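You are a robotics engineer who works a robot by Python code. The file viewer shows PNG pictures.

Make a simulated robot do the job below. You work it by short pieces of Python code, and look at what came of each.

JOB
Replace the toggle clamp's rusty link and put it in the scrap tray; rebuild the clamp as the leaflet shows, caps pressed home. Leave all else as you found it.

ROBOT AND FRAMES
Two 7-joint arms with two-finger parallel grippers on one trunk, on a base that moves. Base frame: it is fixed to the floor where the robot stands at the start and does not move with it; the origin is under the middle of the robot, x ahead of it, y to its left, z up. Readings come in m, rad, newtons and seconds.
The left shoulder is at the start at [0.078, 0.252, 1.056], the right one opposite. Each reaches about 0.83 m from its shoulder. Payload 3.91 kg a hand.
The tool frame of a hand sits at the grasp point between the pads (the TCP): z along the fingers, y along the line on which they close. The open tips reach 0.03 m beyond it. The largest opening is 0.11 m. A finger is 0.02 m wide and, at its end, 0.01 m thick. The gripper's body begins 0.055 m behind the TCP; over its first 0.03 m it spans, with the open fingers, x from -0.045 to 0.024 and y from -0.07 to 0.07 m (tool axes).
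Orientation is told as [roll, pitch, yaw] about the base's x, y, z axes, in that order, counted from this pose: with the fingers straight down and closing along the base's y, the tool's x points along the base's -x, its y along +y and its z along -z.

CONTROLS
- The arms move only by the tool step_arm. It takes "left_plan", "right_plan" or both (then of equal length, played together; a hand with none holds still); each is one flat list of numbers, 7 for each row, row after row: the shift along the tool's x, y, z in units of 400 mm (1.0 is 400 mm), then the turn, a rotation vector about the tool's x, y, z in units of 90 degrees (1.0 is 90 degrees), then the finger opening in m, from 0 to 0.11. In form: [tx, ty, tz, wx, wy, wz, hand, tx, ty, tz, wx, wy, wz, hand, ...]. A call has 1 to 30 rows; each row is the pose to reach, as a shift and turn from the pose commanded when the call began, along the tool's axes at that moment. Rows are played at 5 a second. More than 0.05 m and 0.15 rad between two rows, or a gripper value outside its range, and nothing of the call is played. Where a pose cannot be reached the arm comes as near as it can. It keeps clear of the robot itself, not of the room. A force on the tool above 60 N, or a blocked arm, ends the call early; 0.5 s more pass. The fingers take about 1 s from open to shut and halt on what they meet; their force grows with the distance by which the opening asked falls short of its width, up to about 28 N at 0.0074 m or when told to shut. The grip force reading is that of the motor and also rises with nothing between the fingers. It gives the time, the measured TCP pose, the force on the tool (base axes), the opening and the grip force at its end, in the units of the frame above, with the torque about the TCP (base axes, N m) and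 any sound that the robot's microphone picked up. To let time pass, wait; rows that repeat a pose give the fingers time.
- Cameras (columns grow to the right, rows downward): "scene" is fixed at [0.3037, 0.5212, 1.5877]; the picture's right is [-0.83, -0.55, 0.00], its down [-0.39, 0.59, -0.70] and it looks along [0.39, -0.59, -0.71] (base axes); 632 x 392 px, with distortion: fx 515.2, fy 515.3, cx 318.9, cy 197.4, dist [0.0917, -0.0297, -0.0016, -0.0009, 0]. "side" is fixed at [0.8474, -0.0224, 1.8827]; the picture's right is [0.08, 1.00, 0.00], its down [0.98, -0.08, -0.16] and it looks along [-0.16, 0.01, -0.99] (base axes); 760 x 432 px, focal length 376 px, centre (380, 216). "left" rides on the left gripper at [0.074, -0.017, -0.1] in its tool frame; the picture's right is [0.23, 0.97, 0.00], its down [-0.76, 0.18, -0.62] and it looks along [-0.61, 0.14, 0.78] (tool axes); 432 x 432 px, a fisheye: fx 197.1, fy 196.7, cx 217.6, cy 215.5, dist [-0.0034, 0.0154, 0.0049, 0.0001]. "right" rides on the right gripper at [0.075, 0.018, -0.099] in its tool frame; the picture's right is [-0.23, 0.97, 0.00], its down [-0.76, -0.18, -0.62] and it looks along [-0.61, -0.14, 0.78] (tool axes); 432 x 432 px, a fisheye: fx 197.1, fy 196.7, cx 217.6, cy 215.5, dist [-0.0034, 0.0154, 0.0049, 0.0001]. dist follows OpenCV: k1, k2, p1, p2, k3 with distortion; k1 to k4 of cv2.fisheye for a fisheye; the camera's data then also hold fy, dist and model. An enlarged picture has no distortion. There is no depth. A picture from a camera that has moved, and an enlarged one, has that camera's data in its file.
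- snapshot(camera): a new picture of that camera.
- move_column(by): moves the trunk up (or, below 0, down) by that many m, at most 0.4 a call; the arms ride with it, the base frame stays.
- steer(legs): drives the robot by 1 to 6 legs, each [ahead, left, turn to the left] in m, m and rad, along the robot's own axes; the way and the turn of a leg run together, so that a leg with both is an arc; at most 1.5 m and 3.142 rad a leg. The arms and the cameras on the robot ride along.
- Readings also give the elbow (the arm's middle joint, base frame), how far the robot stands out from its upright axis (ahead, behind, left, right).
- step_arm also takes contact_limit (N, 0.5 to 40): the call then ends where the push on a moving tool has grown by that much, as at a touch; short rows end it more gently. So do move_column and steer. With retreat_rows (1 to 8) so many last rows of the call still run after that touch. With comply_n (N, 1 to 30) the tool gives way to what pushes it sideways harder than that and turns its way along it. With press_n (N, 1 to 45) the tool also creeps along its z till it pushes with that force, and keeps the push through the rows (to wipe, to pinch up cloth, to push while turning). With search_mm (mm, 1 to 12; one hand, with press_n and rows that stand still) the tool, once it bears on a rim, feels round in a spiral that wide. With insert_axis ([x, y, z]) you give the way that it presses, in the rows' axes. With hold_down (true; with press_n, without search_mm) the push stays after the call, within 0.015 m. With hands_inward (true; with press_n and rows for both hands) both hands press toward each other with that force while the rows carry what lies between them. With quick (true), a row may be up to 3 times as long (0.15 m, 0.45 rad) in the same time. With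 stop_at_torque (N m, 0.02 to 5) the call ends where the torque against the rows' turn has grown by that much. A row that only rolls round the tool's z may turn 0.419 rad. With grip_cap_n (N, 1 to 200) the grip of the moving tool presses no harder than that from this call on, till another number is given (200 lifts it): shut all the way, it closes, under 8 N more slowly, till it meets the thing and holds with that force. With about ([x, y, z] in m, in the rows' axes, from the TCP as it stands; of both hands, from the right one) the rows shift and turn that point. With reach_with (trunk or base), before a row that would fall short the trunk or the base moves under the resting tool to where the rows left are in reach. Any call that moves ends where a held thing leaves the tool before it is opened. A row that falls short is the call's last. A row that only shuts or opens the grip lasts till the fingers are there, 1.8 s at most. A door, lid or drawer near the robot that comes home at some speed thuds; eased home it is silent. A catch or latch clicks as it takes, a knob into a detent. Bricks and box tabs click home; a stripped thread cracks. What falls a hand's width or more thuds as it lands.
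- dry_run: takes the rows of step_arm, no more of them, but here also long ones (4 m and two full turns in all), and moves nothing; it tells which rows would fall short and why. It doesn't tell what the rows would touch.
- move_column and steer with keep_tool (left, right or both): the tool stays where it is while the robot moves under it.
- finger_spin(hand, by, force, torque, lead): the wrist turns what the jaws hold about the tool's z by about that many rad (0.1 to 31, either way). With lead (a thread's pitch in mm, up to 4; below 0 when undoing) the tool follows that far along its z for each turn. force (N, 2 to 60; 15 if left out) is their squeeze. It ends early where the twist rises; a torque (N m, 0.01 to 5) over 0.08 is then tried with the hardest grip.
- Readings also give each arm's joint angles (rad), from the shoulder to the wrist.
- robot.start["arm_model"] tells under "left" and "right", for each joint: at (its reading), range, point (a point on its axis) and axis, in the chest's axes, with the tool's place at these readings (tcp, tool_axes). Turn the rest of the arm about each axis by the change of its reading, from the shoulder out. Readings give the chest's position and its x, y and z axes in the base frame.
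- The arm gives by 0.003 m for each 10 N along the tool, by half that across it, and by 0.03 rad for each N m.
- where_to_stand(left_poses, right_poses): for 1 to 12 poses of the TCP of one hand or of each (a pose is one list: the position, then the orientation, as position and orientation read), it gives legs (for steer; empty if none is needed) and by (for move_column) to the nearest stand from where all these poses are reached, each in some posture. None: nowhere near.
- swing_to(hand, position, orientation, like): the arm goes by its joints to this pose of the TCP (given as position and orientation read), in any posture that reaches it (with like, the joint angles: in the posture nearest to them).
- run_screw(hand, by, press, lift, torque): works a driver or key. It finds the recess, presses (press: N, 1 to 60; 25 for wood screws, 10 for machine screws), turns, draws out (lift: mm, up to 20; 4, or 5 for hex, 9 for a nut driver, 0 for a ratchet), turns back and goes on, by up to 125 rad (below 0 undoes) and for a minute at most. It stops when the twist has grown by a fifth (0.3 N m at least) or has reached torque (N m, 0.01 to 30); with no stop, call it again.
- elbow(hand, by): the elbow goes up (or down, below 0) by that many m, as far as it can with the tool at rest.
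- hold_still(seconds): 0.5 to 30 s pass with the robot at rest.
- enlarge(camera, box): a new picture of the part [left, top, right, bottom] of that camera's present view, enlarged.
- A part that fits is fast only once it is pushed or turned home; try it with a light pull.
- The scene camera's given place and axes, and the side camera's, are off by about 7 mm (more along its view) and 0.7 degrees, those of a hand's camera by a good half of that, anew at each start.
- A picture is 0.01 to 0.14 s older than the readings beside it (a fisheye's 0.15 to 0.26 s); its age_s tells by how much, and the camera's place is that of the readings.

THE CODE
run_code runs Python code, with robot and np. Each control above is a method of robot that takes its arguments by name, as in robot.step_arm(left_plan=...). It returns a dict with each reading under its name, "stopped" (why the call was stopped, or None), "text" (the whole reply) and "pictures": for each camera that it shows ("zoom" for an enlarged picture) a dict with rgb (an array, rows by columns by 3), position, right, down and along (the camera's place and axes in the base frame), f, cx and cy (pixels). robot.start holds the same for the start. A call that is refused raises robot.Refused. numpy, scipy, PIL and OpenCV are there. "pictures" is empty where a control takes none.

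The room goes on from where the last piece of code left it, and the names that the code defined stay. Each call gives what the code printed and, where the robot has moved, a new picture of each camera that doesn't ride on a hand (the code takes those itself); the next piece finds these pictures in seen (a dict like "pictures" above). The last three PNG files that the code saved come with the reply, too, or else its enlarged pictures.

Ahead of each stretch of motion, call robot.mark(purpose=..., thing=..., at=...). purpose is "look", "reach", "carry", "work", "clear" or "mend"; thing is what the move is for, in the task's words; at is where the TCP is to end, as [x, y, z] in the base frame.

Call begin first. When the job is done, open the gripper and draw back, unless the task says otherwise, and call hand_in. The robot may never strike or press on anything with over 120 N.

Request:
begin()

```text
The code runs in /workdir/runs/start0.
time_s: 0.0
left_position: [0.4126, 0.1292, 1.0107]
left_orientation: [-0.001, 0.0, 0.002]
left_force: [0.0, 0.0, 0.8]
left_ft_torque: [0.01, 0.01, 0.01]
left_width: 0.1102
left_finger_force: 0.1
left_joint angles: [2.358, 0.623, -1.353, 2.046, 1.894, -1.787, 1.48]
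left_elbow: [0.3562, 0.4258, 1.1253]
right_position: [0.3881, -0.1902, 1.0182]
right_orientation: [-0.001, -0.001, -0.001]
right_force: [-0.3, 0.0, -0.2]
right_ft_torque: [0.01, 0.04, 0.0]
right_width: 0.1097
right_finger_force: 0.3
right_joint angles: [2.206, 0.787, -1.122, 2.18, -1.232, 1.943, -1.674]
right_elbow: [0.3306, -0.4674, 1.0848]
trunk travel left (down, up): [-0.319, 0.196]
robot x, y, heading: [0.0047, 0.0019, -0.002]
stands out: [0.461, 0.313, 0.491, 0.543]
chest position: [0.0612, -0.0016, 1.0664]
chest axes: [[0.8424, 0.0, -0.5389], [0.0, 1.0, 0.0], [0.5389, 0.0, 0.8424]]
at 0 s; pictures: scene, side
```

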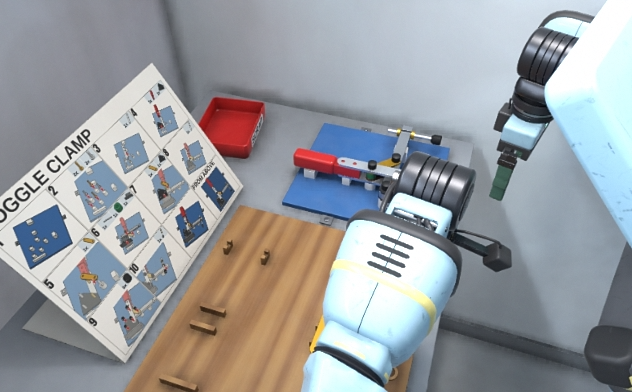

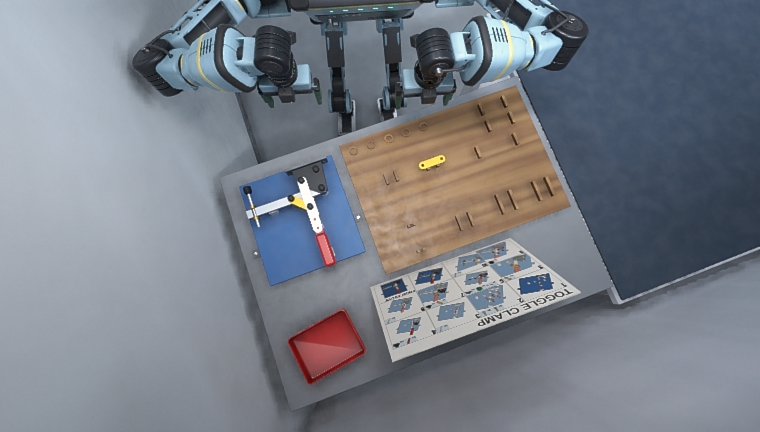

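```python
from PIL import Image
import cv2
def sv(p,name):
    Image.fromarray(np.asarray(p['rgb']).astype(np.uint8)).save(name)
def zoom(cam,box,name):
    r=robot.enlarge(camera=cam,box=box)
    p=r['pictures']['zoom']; sv(p,name); return p
p=zoom('scene',[0,50,250,370],'leaf.png')
print({k:(v if k!='rgb' else v.shape) for k,v in p.items()})
p=zoom('side',[230,140,380,300],'clamp.png')
print({k:(v if k!='rgb' else v.shape) for k,v in p.items()})
p=zoom('side',[330,70,590,290],'board.png')
print(robot.start.keys())
print(robot.start['arm_model'])
```

```text
{'position': array([0.3037, 0.5212, 1.5877]), 'right': array([-0.8344, -0.5512,  0.    ]), 'down': array([-0.3911,  0.592 , -0.7047]), 'along': array([ 0.3884, -0.5879, -0.7095]), 'f': 633.4, 'cx': 389.0, 'cy': 179.2, 'age_s': 0.042, 'rgb': (389, 632, 3)}
{'position': array([ 0.8474, -0.0224,  1.8827]), 'right': array([0.0841, 0.9965, 0.    ]), 'down': array([ 0.9832, -0.083 , -0.1623]), 'along': array([-0.1617,  0.0137, -0.9867]), 'f': 1016.4, 'cx': 582.5, 'cy': 205.2, 'age_s': 0.046, 'rgb': (432, 760, 3)}
dict_keys(['stopped', 'text', 'time_s', 'left_position', 'left_orientation', 'left_force', 'left_ft_torque', 'left_width', 'left_finger_force', 'left_joint angles', 'left_elbow', 'right_position', 'right_orientation', 'right_force', 'right_ft_torque', 'right_width', 'right_finger_force', 'right_joint angles', 'right_elbow', 'trunk travel left (down, up)', 'robot x, y, heading', 'stands out', 'chest position', 'chest axes', 'pictures', 'arm_model'])
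{'left': {'at': [2.35881, 0.62378, -1.3535, 2.0464, 1.89421, -1.78757, 1.47986], 'range': [[-1.15192, 2.96706], [-0.40143, 2.56563], [-2.56563, 2.56563], [0.03491, 2.51327], [-2.86234, 2.86234], [-2.00713, 2.00713], [-3.00197, 3.00197]], 'point': [[0.02, 0.182, 0.0], [0.02, 0.252, 0.0], [0.0772, 0.3103, 0.0574], [0.218, 0.4226, 0.2082], [0.2327, 0.3317, 0.2539], [0.2243, 0.1287, 0.3022], [0.2539, 0.1286, 0.2559]], 'axis': [[0.0, -1.0, 0.0], [-0.7089, 0.0, 0.7053], [-0.5725, -0.5841, -0.5754], [0.7811, -0.175, -0.5994], [0.0404, 0.9721, -0.2312], [-0.8391, -0.0926, -0.536], [-0.5385, 0.0014, 0.8426]], 'slides': [False, False, False, False, False, False, False], 'tcp': [0.3266, 0.1284, 0.1421], 'tool_axes': [[-0.8426, -0.0019, -0.5385], [-0.0008, 1.0, -0.0022], [0.5385, -0.0014, -0.8426]]}, 'right': {'at': [2.2054, 0.78749, -1.12172, 2.17974, -1.2322, 1.94255, -1.67429], 'range': [[-1.15192, 2.96706], [-0.40143, 2.56563], [-2.56563, 2.56563], [0.03491, 2.51327], [-2.86234, 2.86234], [-2.00713, 2.00713], [-3.00197, 3.00197]], 'point': [[0.02, -0.182, 0.0], [0.02, -0.252, 0.0], [0.0767, -0.3227, 0.0418], [0.2168, -0.4687, 0.1611], [0.224, -0.3842, 0.219], [0.2, -0.1906, 0.2938], [0.2297, -0.1906, 0.2475]], 'axis': [[0.0, -1.0, 0.0], [0.5928, 0.0, -0.8053], [0.5683, -0.7085, 0.4183], [-0.7818, -0.3064, 0.5431], [-0.1146, 0.9267, 0.3579], [-0.8379, 0.1034, -0.536], [0.5389, 0.0001, -0.8424]], 'slides': [False, False, False, False, False, False, False], 'tcp': [0.3024, -0.1906, 0.1338], 'tool_axes': [[-0.8424, 0.0001, -0.5389], [0.0001, 1.0, 0.0001], [0.5389, 0.0001, -0.8424]]}}
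at 0 s; pictures: leaf.png, clamp.png, board.png
```

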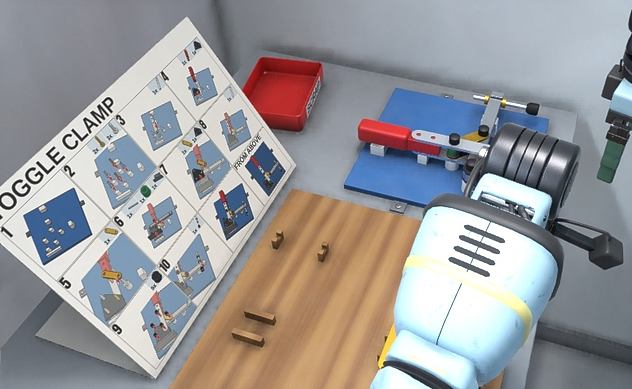

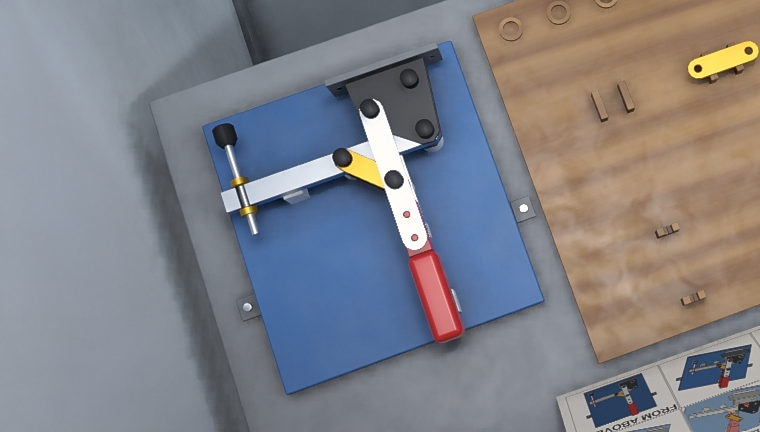

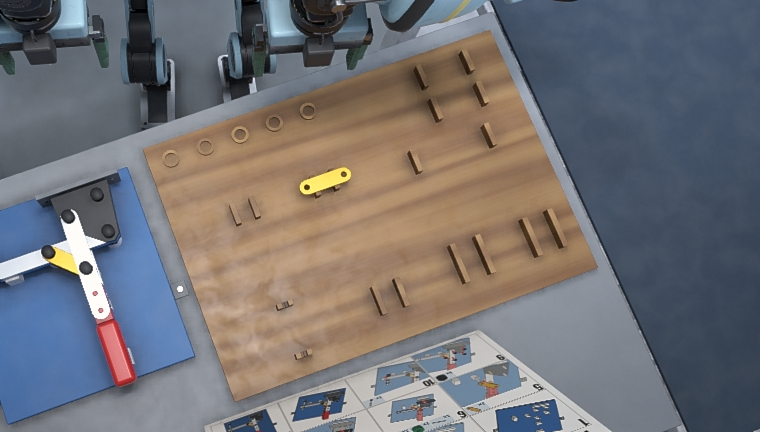

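```python
def zoomp(cam,box):
    return robot.enlarge(camera=cam,box=box)['pictures']['zoom']
def ray(p,u,v):
    d=np.array(p['along'])+np.array(p['right'])*(u-p['cx'])/p['f']+np.array(p['down'])*(v-p['cy'])/p['f']
    return d/np.linalg.norm(d)
def proj(p,X):
    d=np.asarray(X,float)-np.array(p['position'])
    z=d@np.array(p['along'])
    return np.stack([p['cx']+p['f']*(d@np.array(p['right']))/z,p['cy']+p['f']*(d@np.array(p['down']))/z],-1)
def atz(p,u,v,z):
    d=ray(p,u,v);o=np.array(p['position']);return o+d*(z-o[2])/d[2]
a=zoom('scene',[50,130,155,225],'a.png')
b=zoom('scene',[110,80,200,175],'b.png')
c=zoom('scene',[45,225,150,320],'c.png')
print(a['f'],b['f'],c['f'])
```

```text
2134.5 2129.1 2136.3
at 0 s; pictures: a.png, b.png, c.png
```

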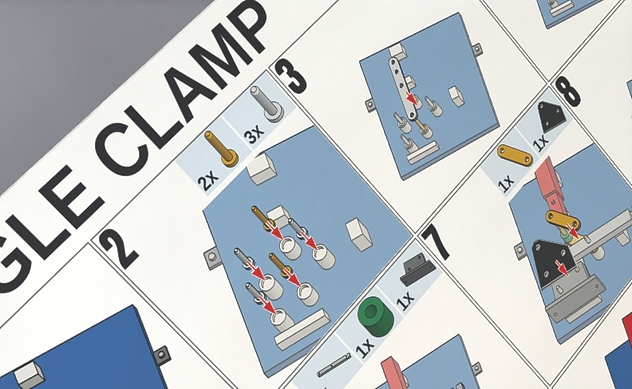

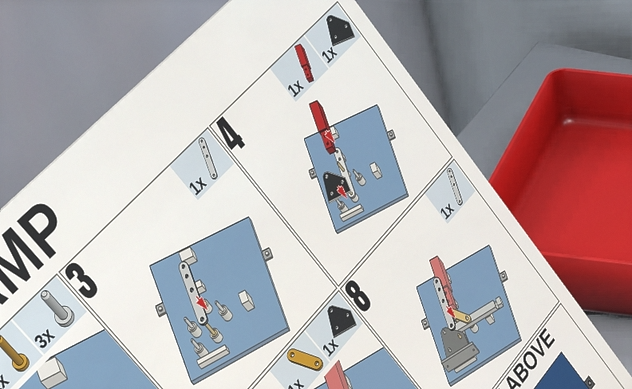

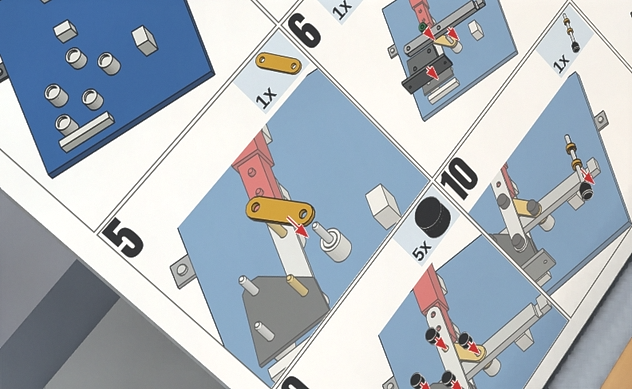

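```python
S=robot.start['pictures']['scene']; D=robot.start['pictures']['side']
print({k:v for k,v in S.items() if k!='rgb'})
pl=zoomp('scene',[0,50,250,370])
def tri(rays):
    A=np.zeros((3,3));b=np.zeros(3)
    for o,d in rays:
        M=np.eye(3)-np.outer(d,d);A+=M;b+=M@np.array(o)
    X=np.linalg.solve(A,b)
    return X,[float(np.linalg.norm(np.cross(X-o,d))) for o,d in rays]
def R(p,u,v): return (np.array(p['position']),ray(p,u,v))
TR=tri([R(pl,187,17),R(D,392,362)]);BR=tri([R(pl,296,165),R(D,370.5,286)]);BL=tri([R(pl,156,377),R(D,511,237)])
print(TR,BR,BL)
TR,BR,BL=TR[0],BR[0],BL[0]
TL=TR+BL-BR
ex=BR-BL;ey=BR-TR
print(np.linalg.norm(ex),np.linalg.norm(ey),ex@ey)
def dist_proj(X):
    d=np.asarray(X)-S['position'];z=d@S['along'];x=d@S['right']/z;y=d@S['down']/z
    r2=x*x+y*y;k=1+0.0917*r2-0.0297*r2*r2
    return np.array([318.9+515.2*x*k,197.4+515.3*y*k])
def leafpart(u0,v0,u1,v1,W=900,n=2):
    H=int(W*(v1-v0)*np.linalg.norm(ey)/((u1-u0)*np.linalg.norm(ex)))
    U,V=np.meshgrid(np.linspace(u0,u1,W),np.linspace(v0,v1,H))
    X=TL+U[...,None]*ex+V[...,None]*ey
    out=np.zeros((H,W,3));wt=np.zeros((H,W))
    for i in range(n):
      for j in range(n):
        c=dist_proj(TL+(u0+(i+.5)/n*(u1-u0))*ex+(v0+(j+.5)/n*(v1-v0))*ey)
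        c=np.clip(c,[50,31],[581,360])
        p=zoomp('scene',[c[0]-50,c[1]-31,c[0]+50,c[1]+31])
        uv=proj(p,X).astype(np.float32)
        im=cv2.remap(p['rgb'],uv[...,0],uv[...,1],cv2.INTER_CUBIC)
        h,w=p['rgb'].shape[:2]
        m=np.clip(np.minimum(np.minimum(uv[...,0],w-1-uv[...,0]),np.minimum(uv[...,1],h-1-uv[...,1]))-2,0,None)
        out+=im*m[...,None];wt+=m
    return (out/np.maximum(wt,1e-6)[...,None]).astype(np.uint8)
Image.fromarray(leafpart(0,0,1,1,1800,7)).save('a.png')
```

```text
{'position': array([0.3037, 0.5212, 1.5877]), 'right': array([-0.8344, -0.5512,  0.    ]), 'down': array([-0.3911,  0.592 , -0.7047]), 'along': array([ 0.3884, -0.5879, -0.7095]), 'f': 515.2, 'cx': 318.9, 'cy': 197.4, 'fy': 515.3, 'dist': array([ 0.0917, -0.0297, -0.0016, -0.0009,  0.    ]), 'model': 'radial', 'age_s': 0.042}
(array([ 1.01623955, -0.01186068,  1.08778319]), [0.0006555276476142975, 0.0006555276476144285]) (array([ 0.8689274 , -0.04834945,  0.83074944]), [0.002623424507375665, 0.002623424507375606]) (array([0.76748323, 0.35599408, 0.8315714 ]), [0.003269903764372078, 0.00326990376437179])
0.4168756160523573 0.29849395932826245 2.130925484715229e-05
at 0 s; pictures: a.png
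```

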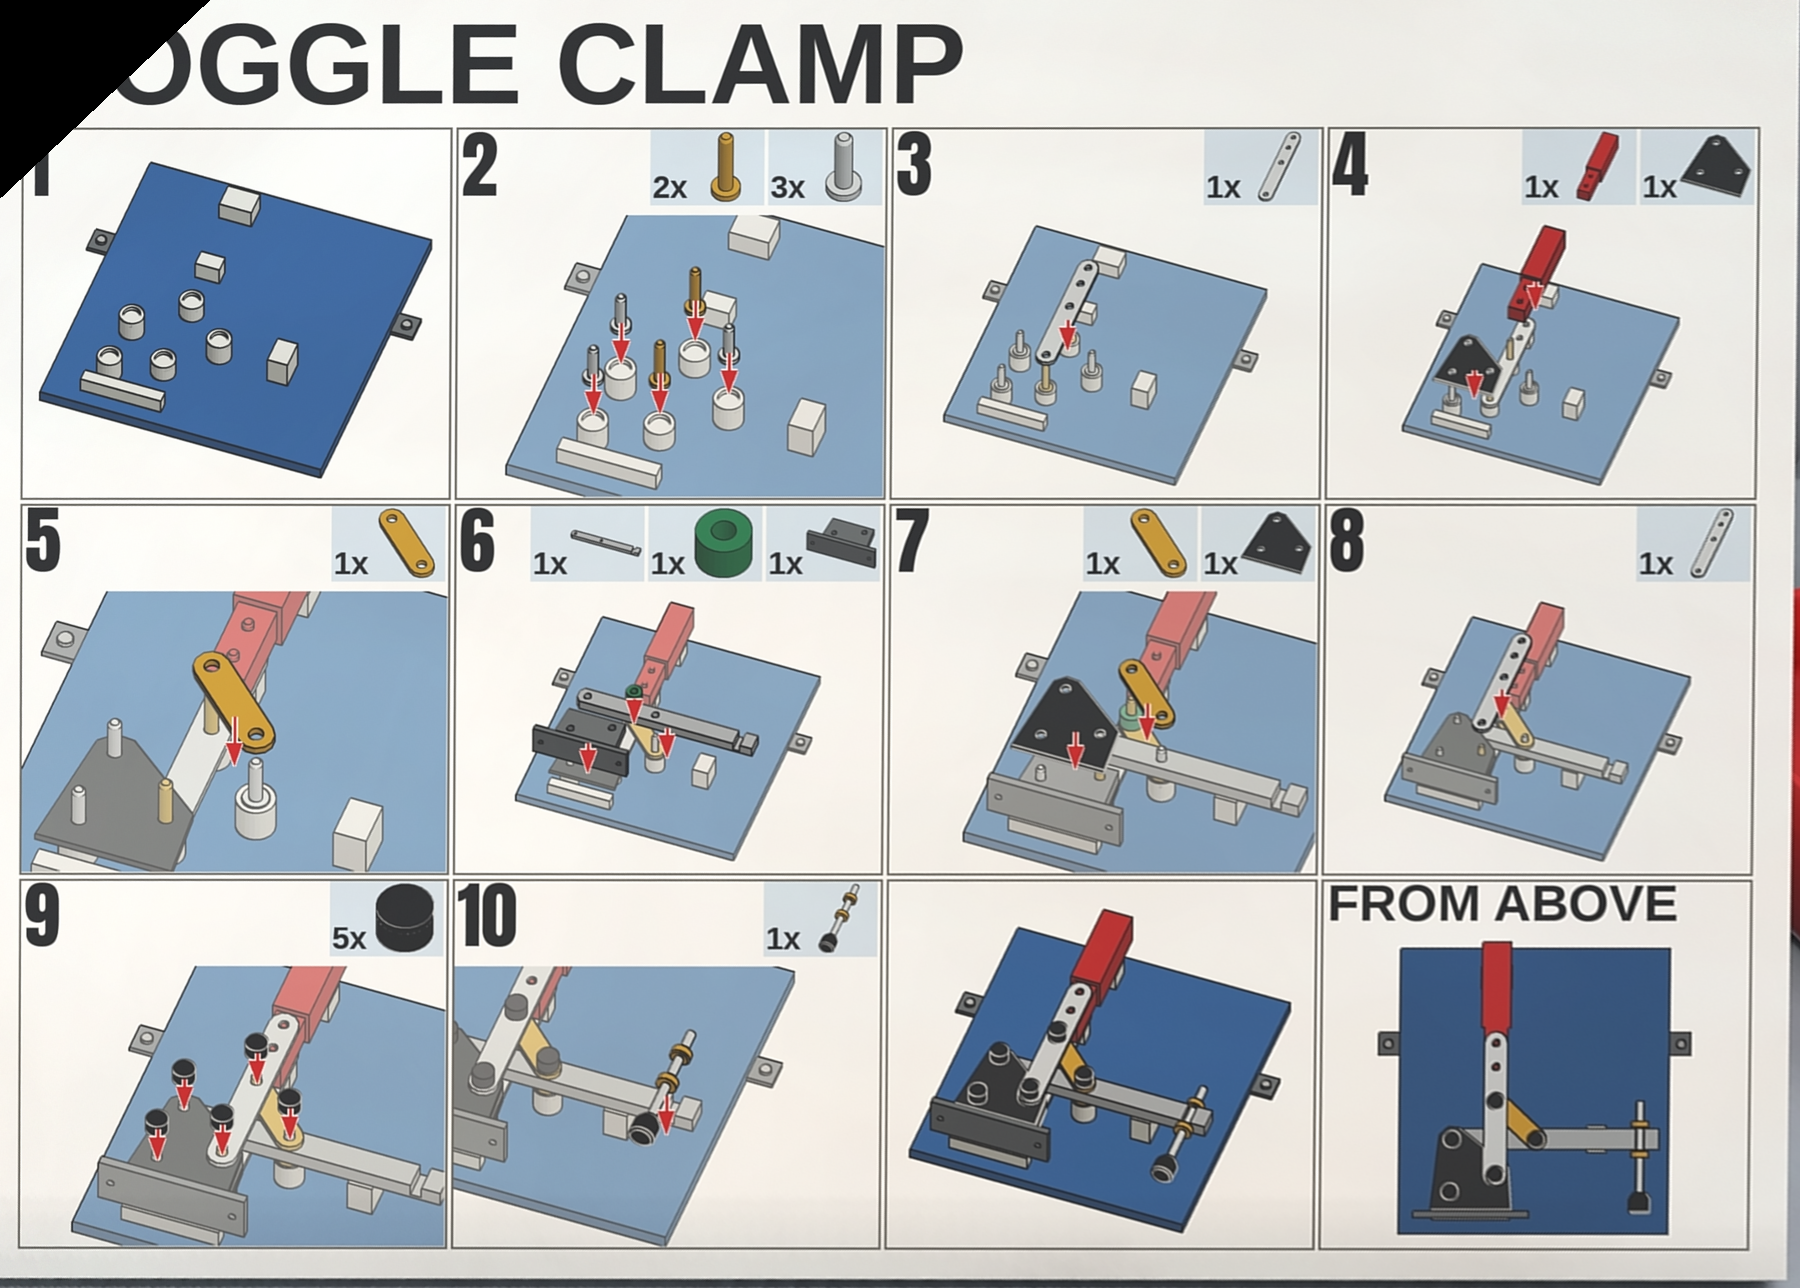

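```python
def up(p,name,k=2):
    im=Image.fromarray(p['rgb']); im.resize((im.width*k,im.height*k),Image.BICUBIC).save(name)
a=zoomp('scene',[335,120,445,200]);up(a,'a.png')
b=zoomp('side',[240,155,335,230]);up(b,'b.png')
Image.fromarray(leafpart(0,0.39,0.75,0.69,2000,5)).save('c.png')
print(a['f'],b['f'])
```

```text
2512.7 2168.2
at 0 s; pictures: a.png, b.png, c.png
```

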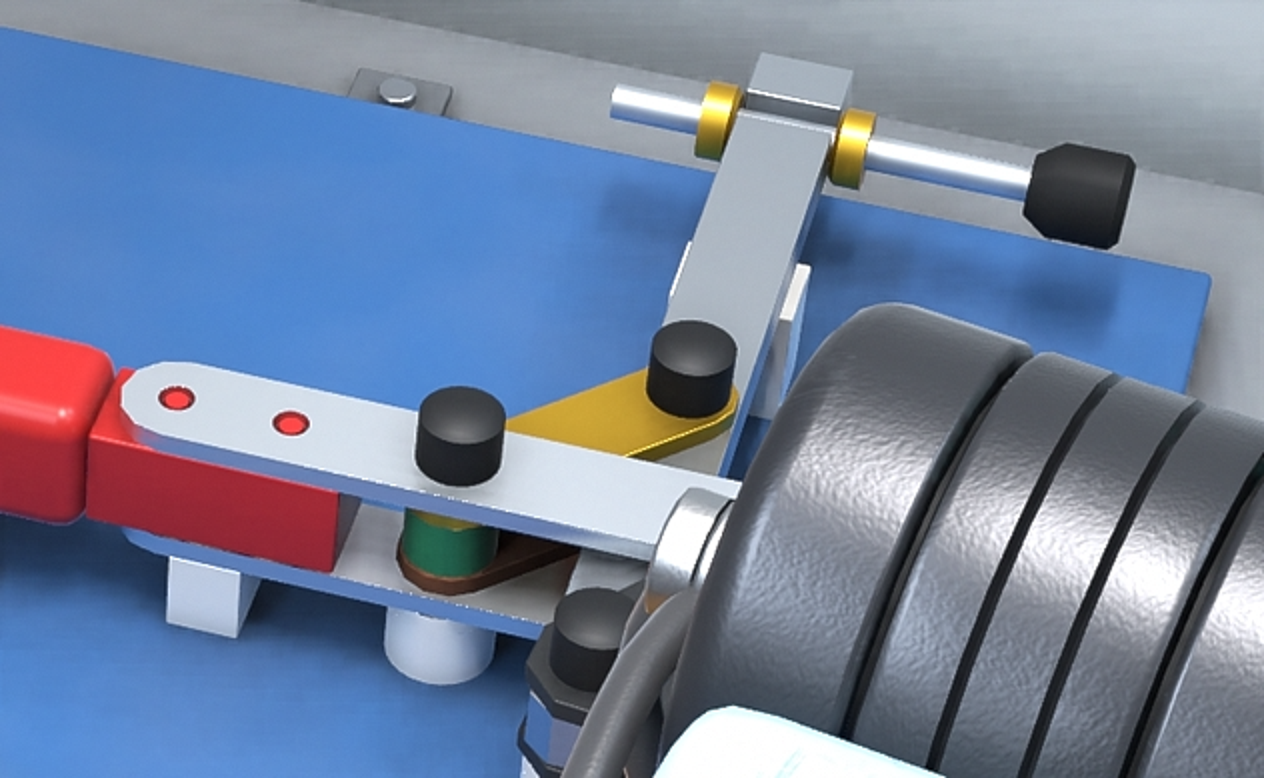

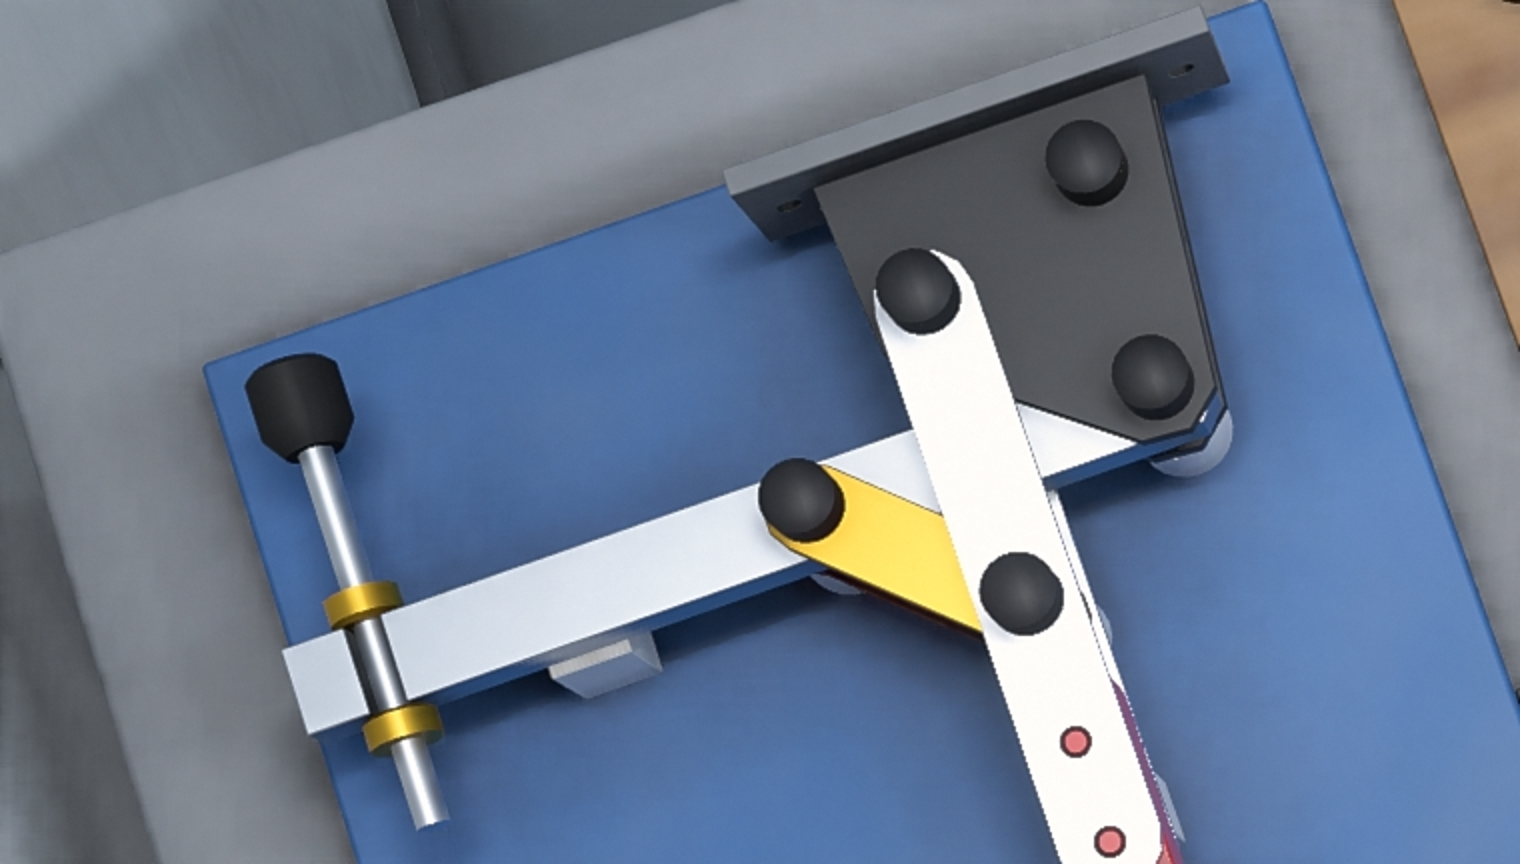

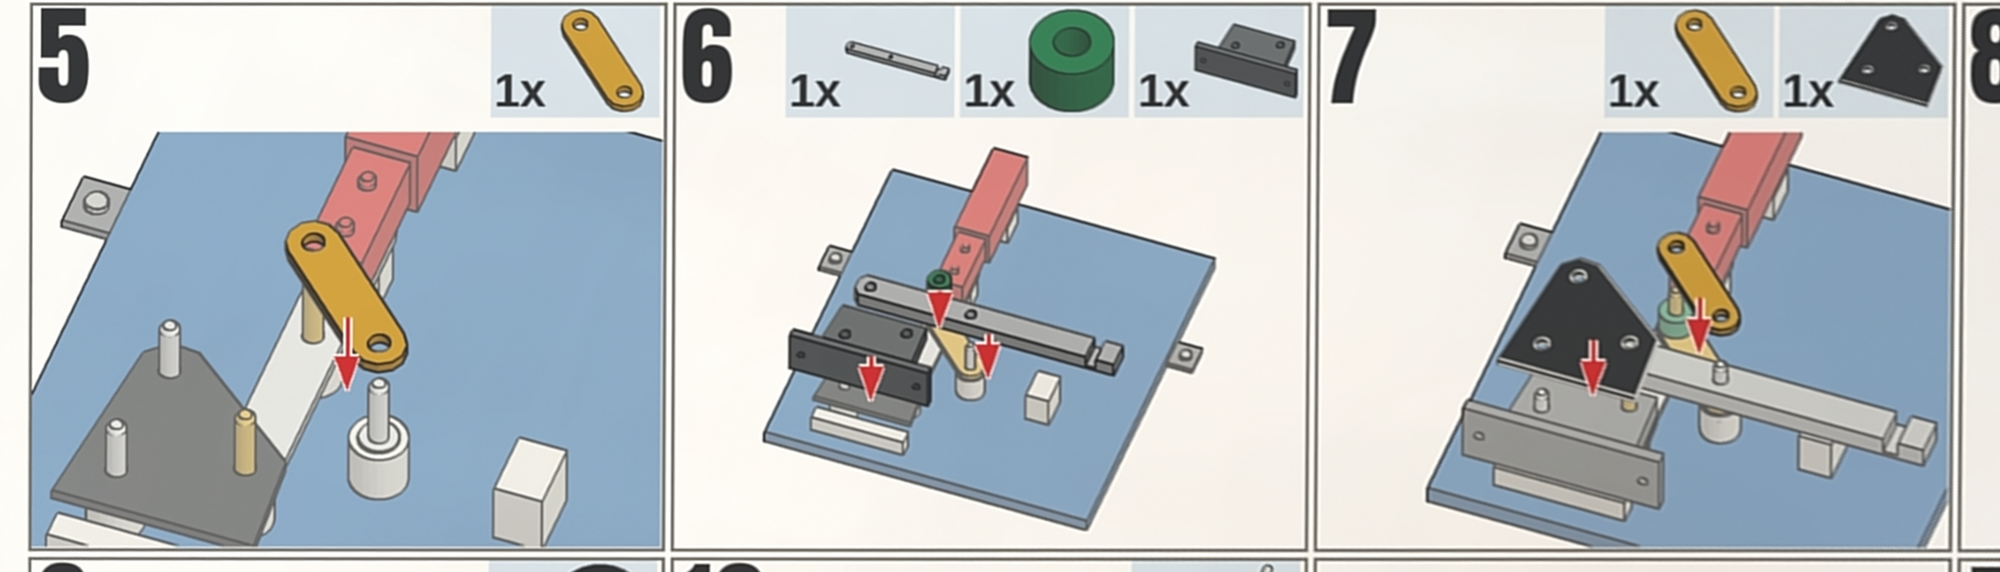

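```python
def snap(cam):
    return robot.snapshot(camera=cam)['pictures'][cam]
r0=snap('right');l0=snap('left')
up(r0,'a.png');up(l0,'b.png')
print({k:v for k,v in r0.items() if k!='rgb'})
c=zoomp('side',[340,110,460,180]);up(c,'c.png');sideB1=c
sceneA=a;sideA=b
```

```text
{'position': array([ 0.3132, -0.1739,  1.1171]), 'right': array([2.269e-01, 9.739e-01, 3.000e-04]), 'down': array([ 0.7616, -0.1776,  0.6233]), 'along': array([ 0.6071, -0.1413, -0.782 ]), 'f': 197.1, 'cx': 217.6, 'cy': 215.5, 'fy': 196.7, 'dist': array([-0.0034,  0.0154,  0.0049,  0.0001]), 'model': 'fisheye', 'age_s': 0.174}
at 0 s; pictures: a.png, b.png, c.png
```

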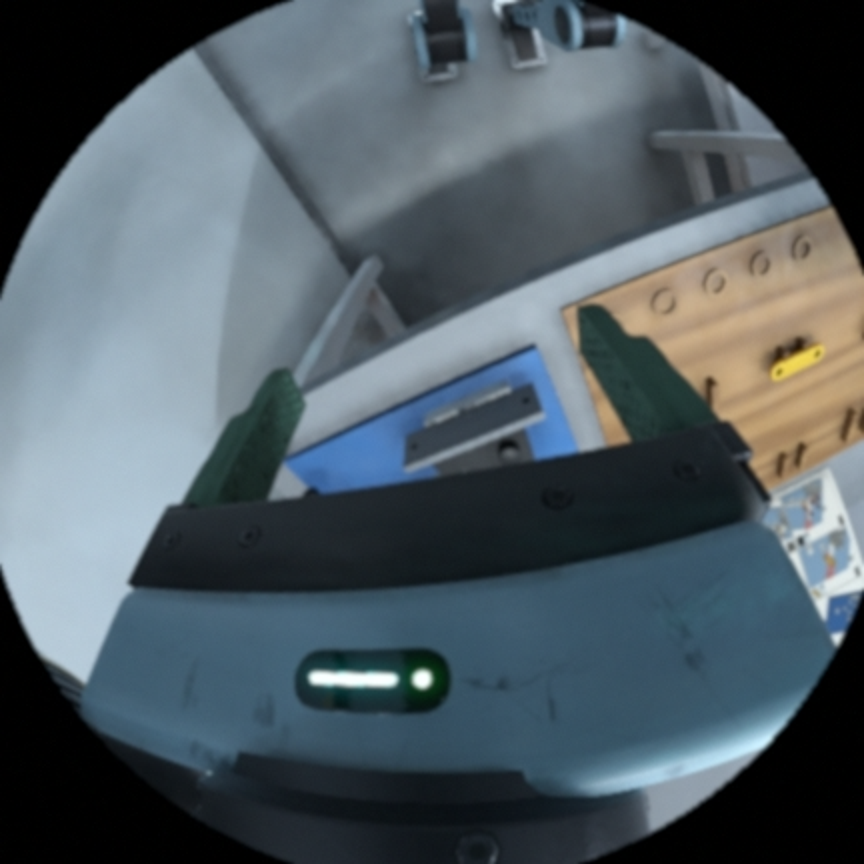

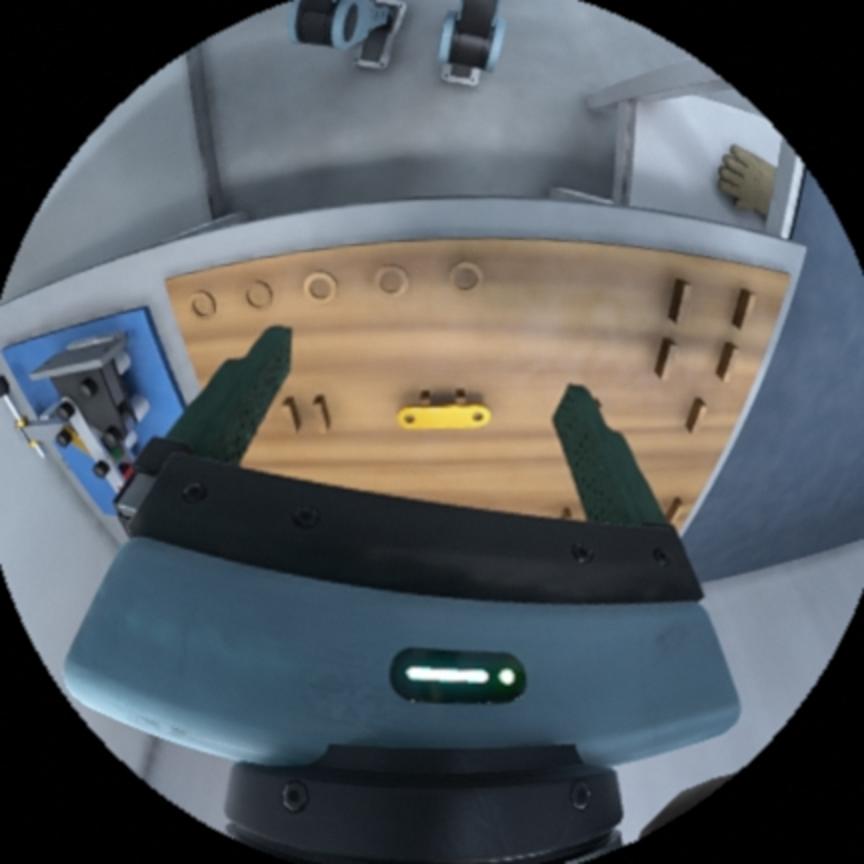

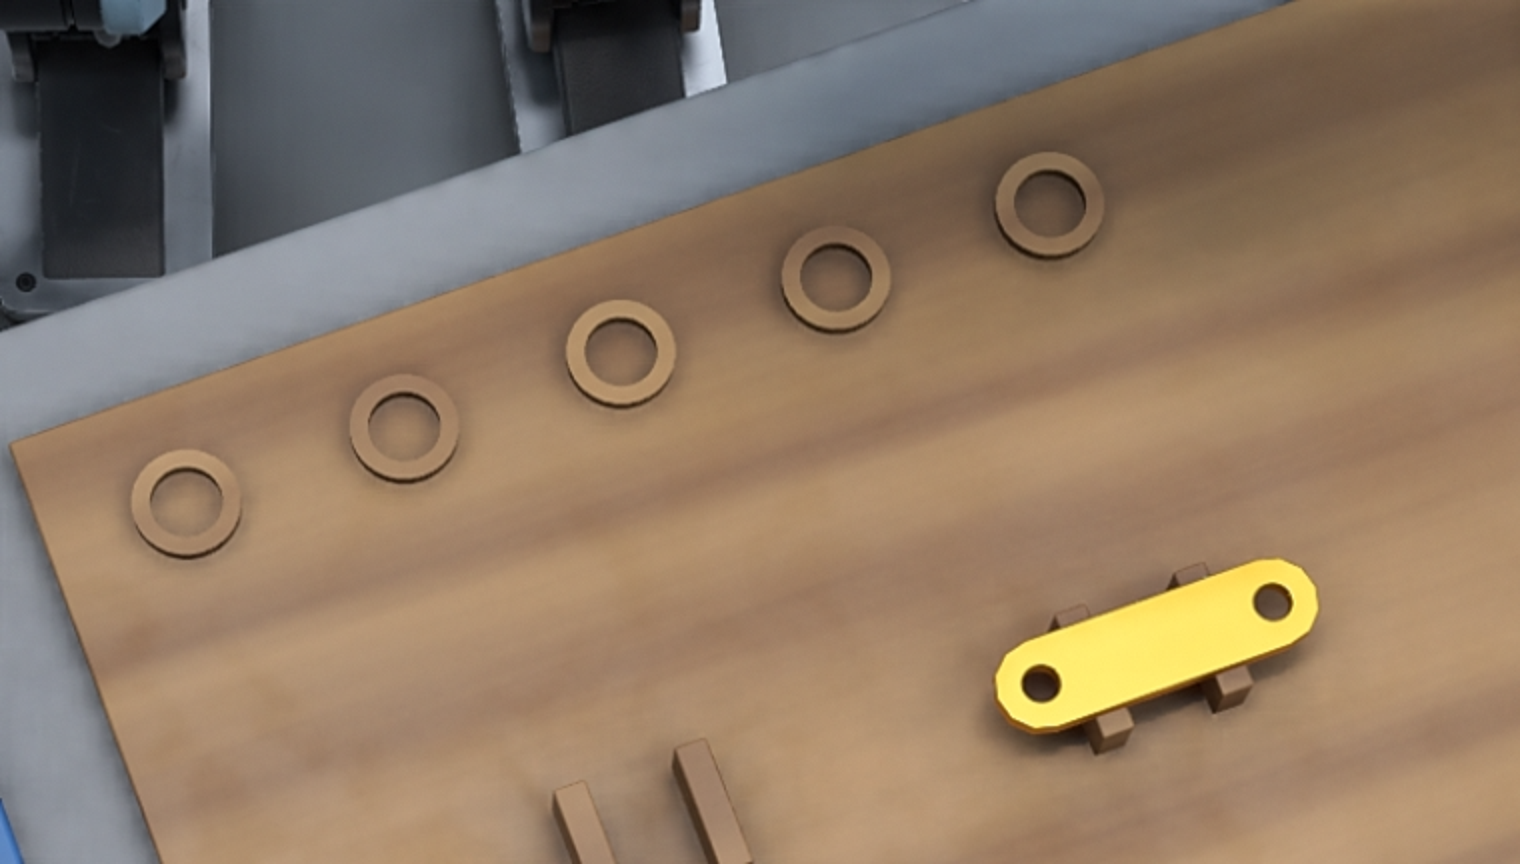

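```python
R0a=zoomp('right',[180,130,320,270]);up(R0a,'a.png',3)
L0a=zoomp('left',[0,140,110,250]);up(L0a,'b.png',3)
L0b=zoomp('left',[130,110,310,250]);up(L0b,'c.png',3)
for p in (R0a,L0a,L0b):print({k:(v if k!='rgb' else v.shape) for k,v in p.items()})
```

```text
{'position': array([ 0.3132, -0.1739,  1.1171]), 'right': array([2.269e-01, 9.739e-01, 3.000e-04]), 'down': array([ 0.7616, -0.1776,  0.6233]), 'along': array([ 0.6071, -0.1413, -0.782 ]), 'f': 521.3, 'cx': 109.5, 'cy': 268.2, 'age_s': 0.174, 'rgb': (432, 432, 3)}
{'position': array([0.3387, 0.1105, 1.1119]), 'right': array([-0.2295,  0.9733, -0.0011]), 'down': array([0.7615, 0.1802, 0.6227]), 'along': array([ 0.6062,  0.1421, -0.7825]), 'f': 176.7, 'cx': 378.7, 'cy': 378.7, 'age_s': 0.198, 'rgb': (432, 432, 3)}
{'position': array([0.3387, 0.1105, 1.1119]), 'right': array([-0.2295,  0.9733, -0.0011]), 'down': array([0.7615, 0.1802, 0.6227]), 'along': array([ 0.6062,  0.1421, -0.7825]), 'f': 393.6, 'cx': 209.1, 'cy': 305.5, 'age_s': 0.198, 'rgb': (432, 432, 3)}
at 0 s; pictures: a.png, b.png, c.png
```

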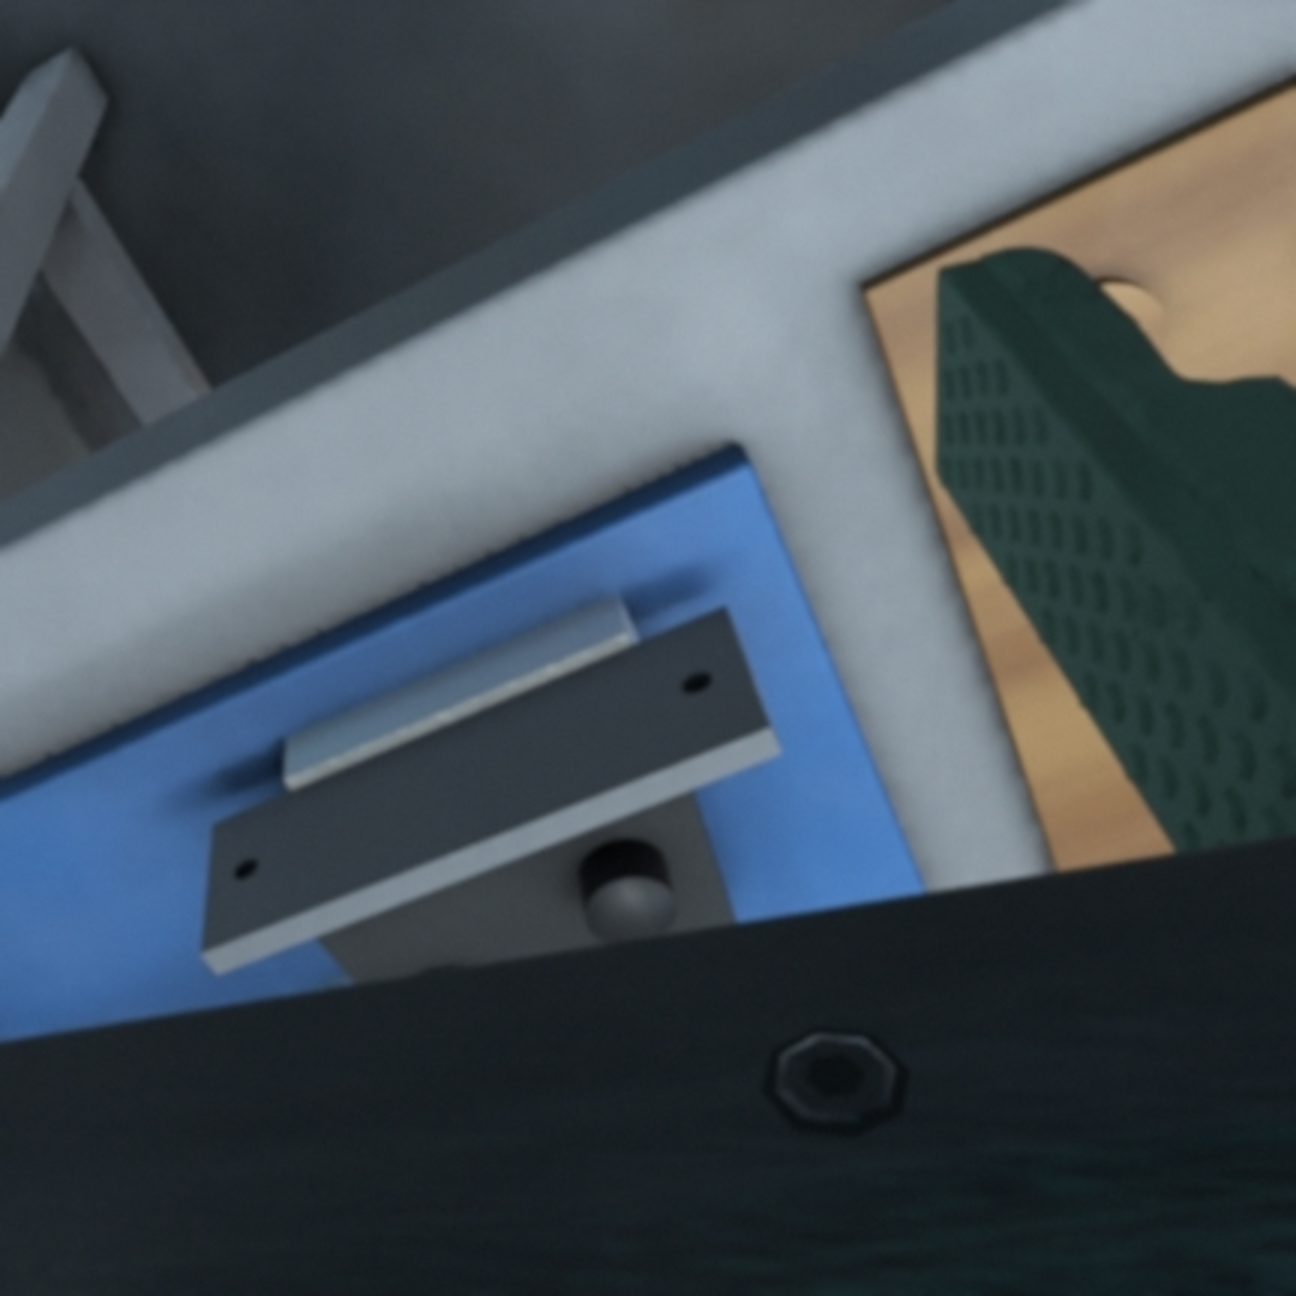

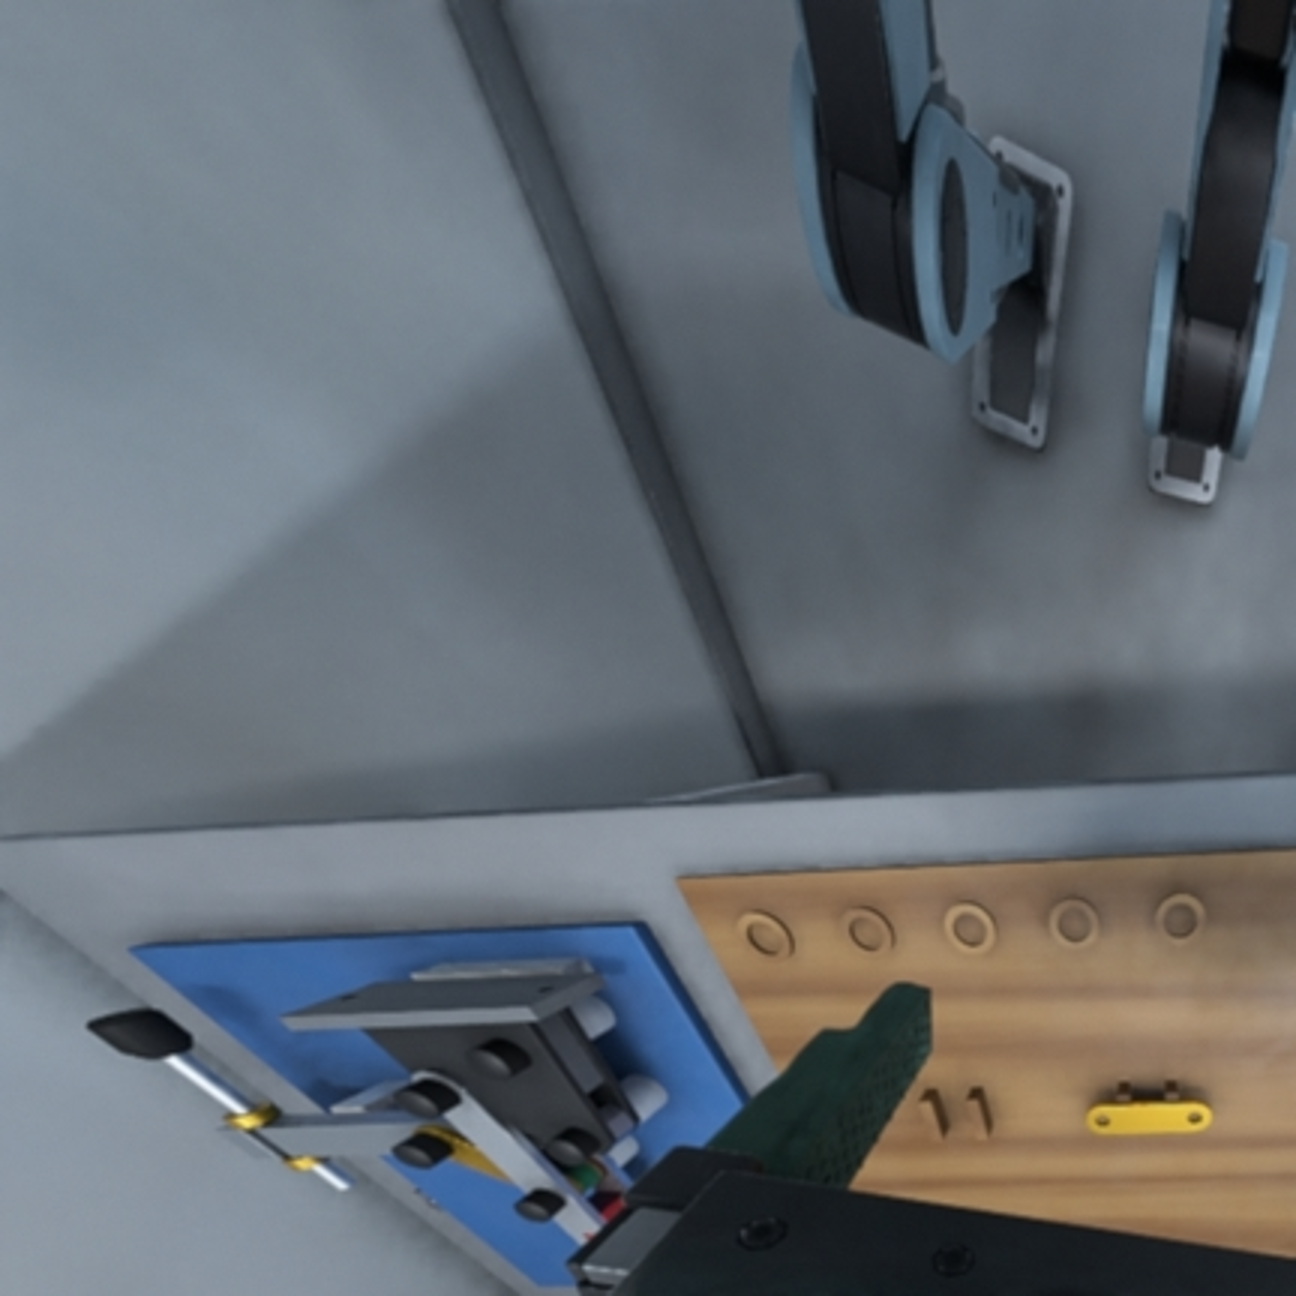

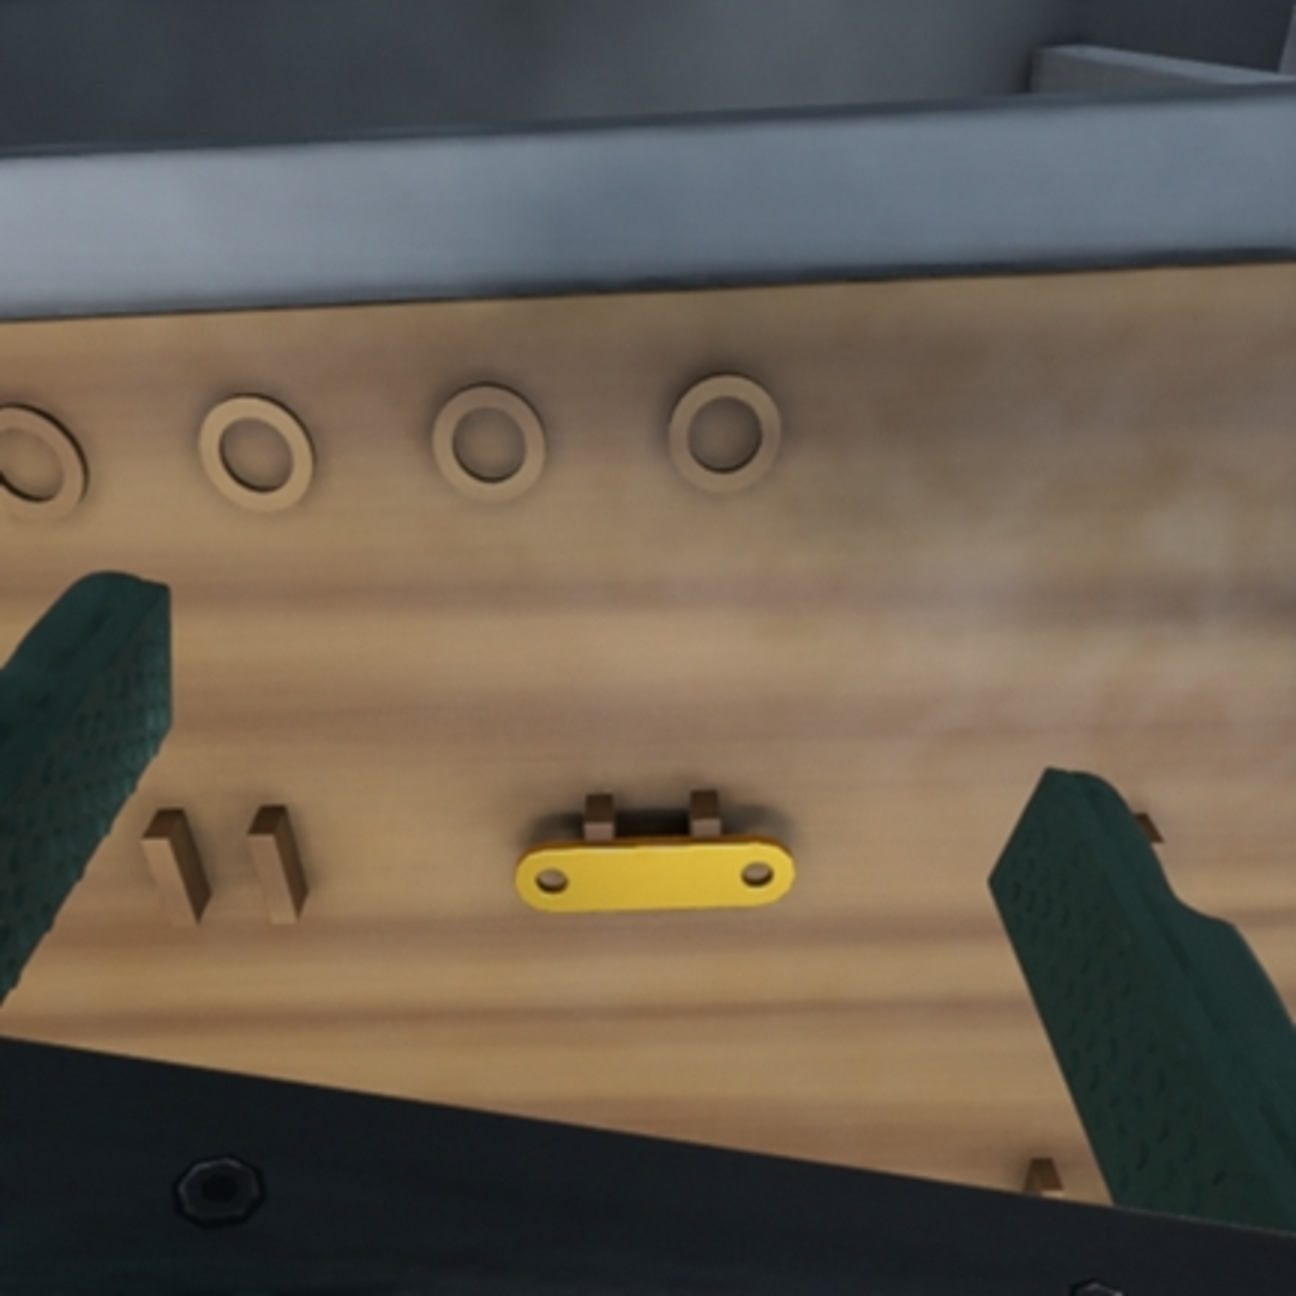

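```python
sceneB=zoomp('scene',[150,195,350,392]);up(sceneB,'a.png',2)
sideB2=zoomp('side',[345,185,480,280]);up(sideB2,'b.png',2)
sideB3=zoomp('side',[450,80,580,230]);up(sideB3,'c.png',2)
```

```text
at 0 s; pictures: a.png, b.png, c.png
```

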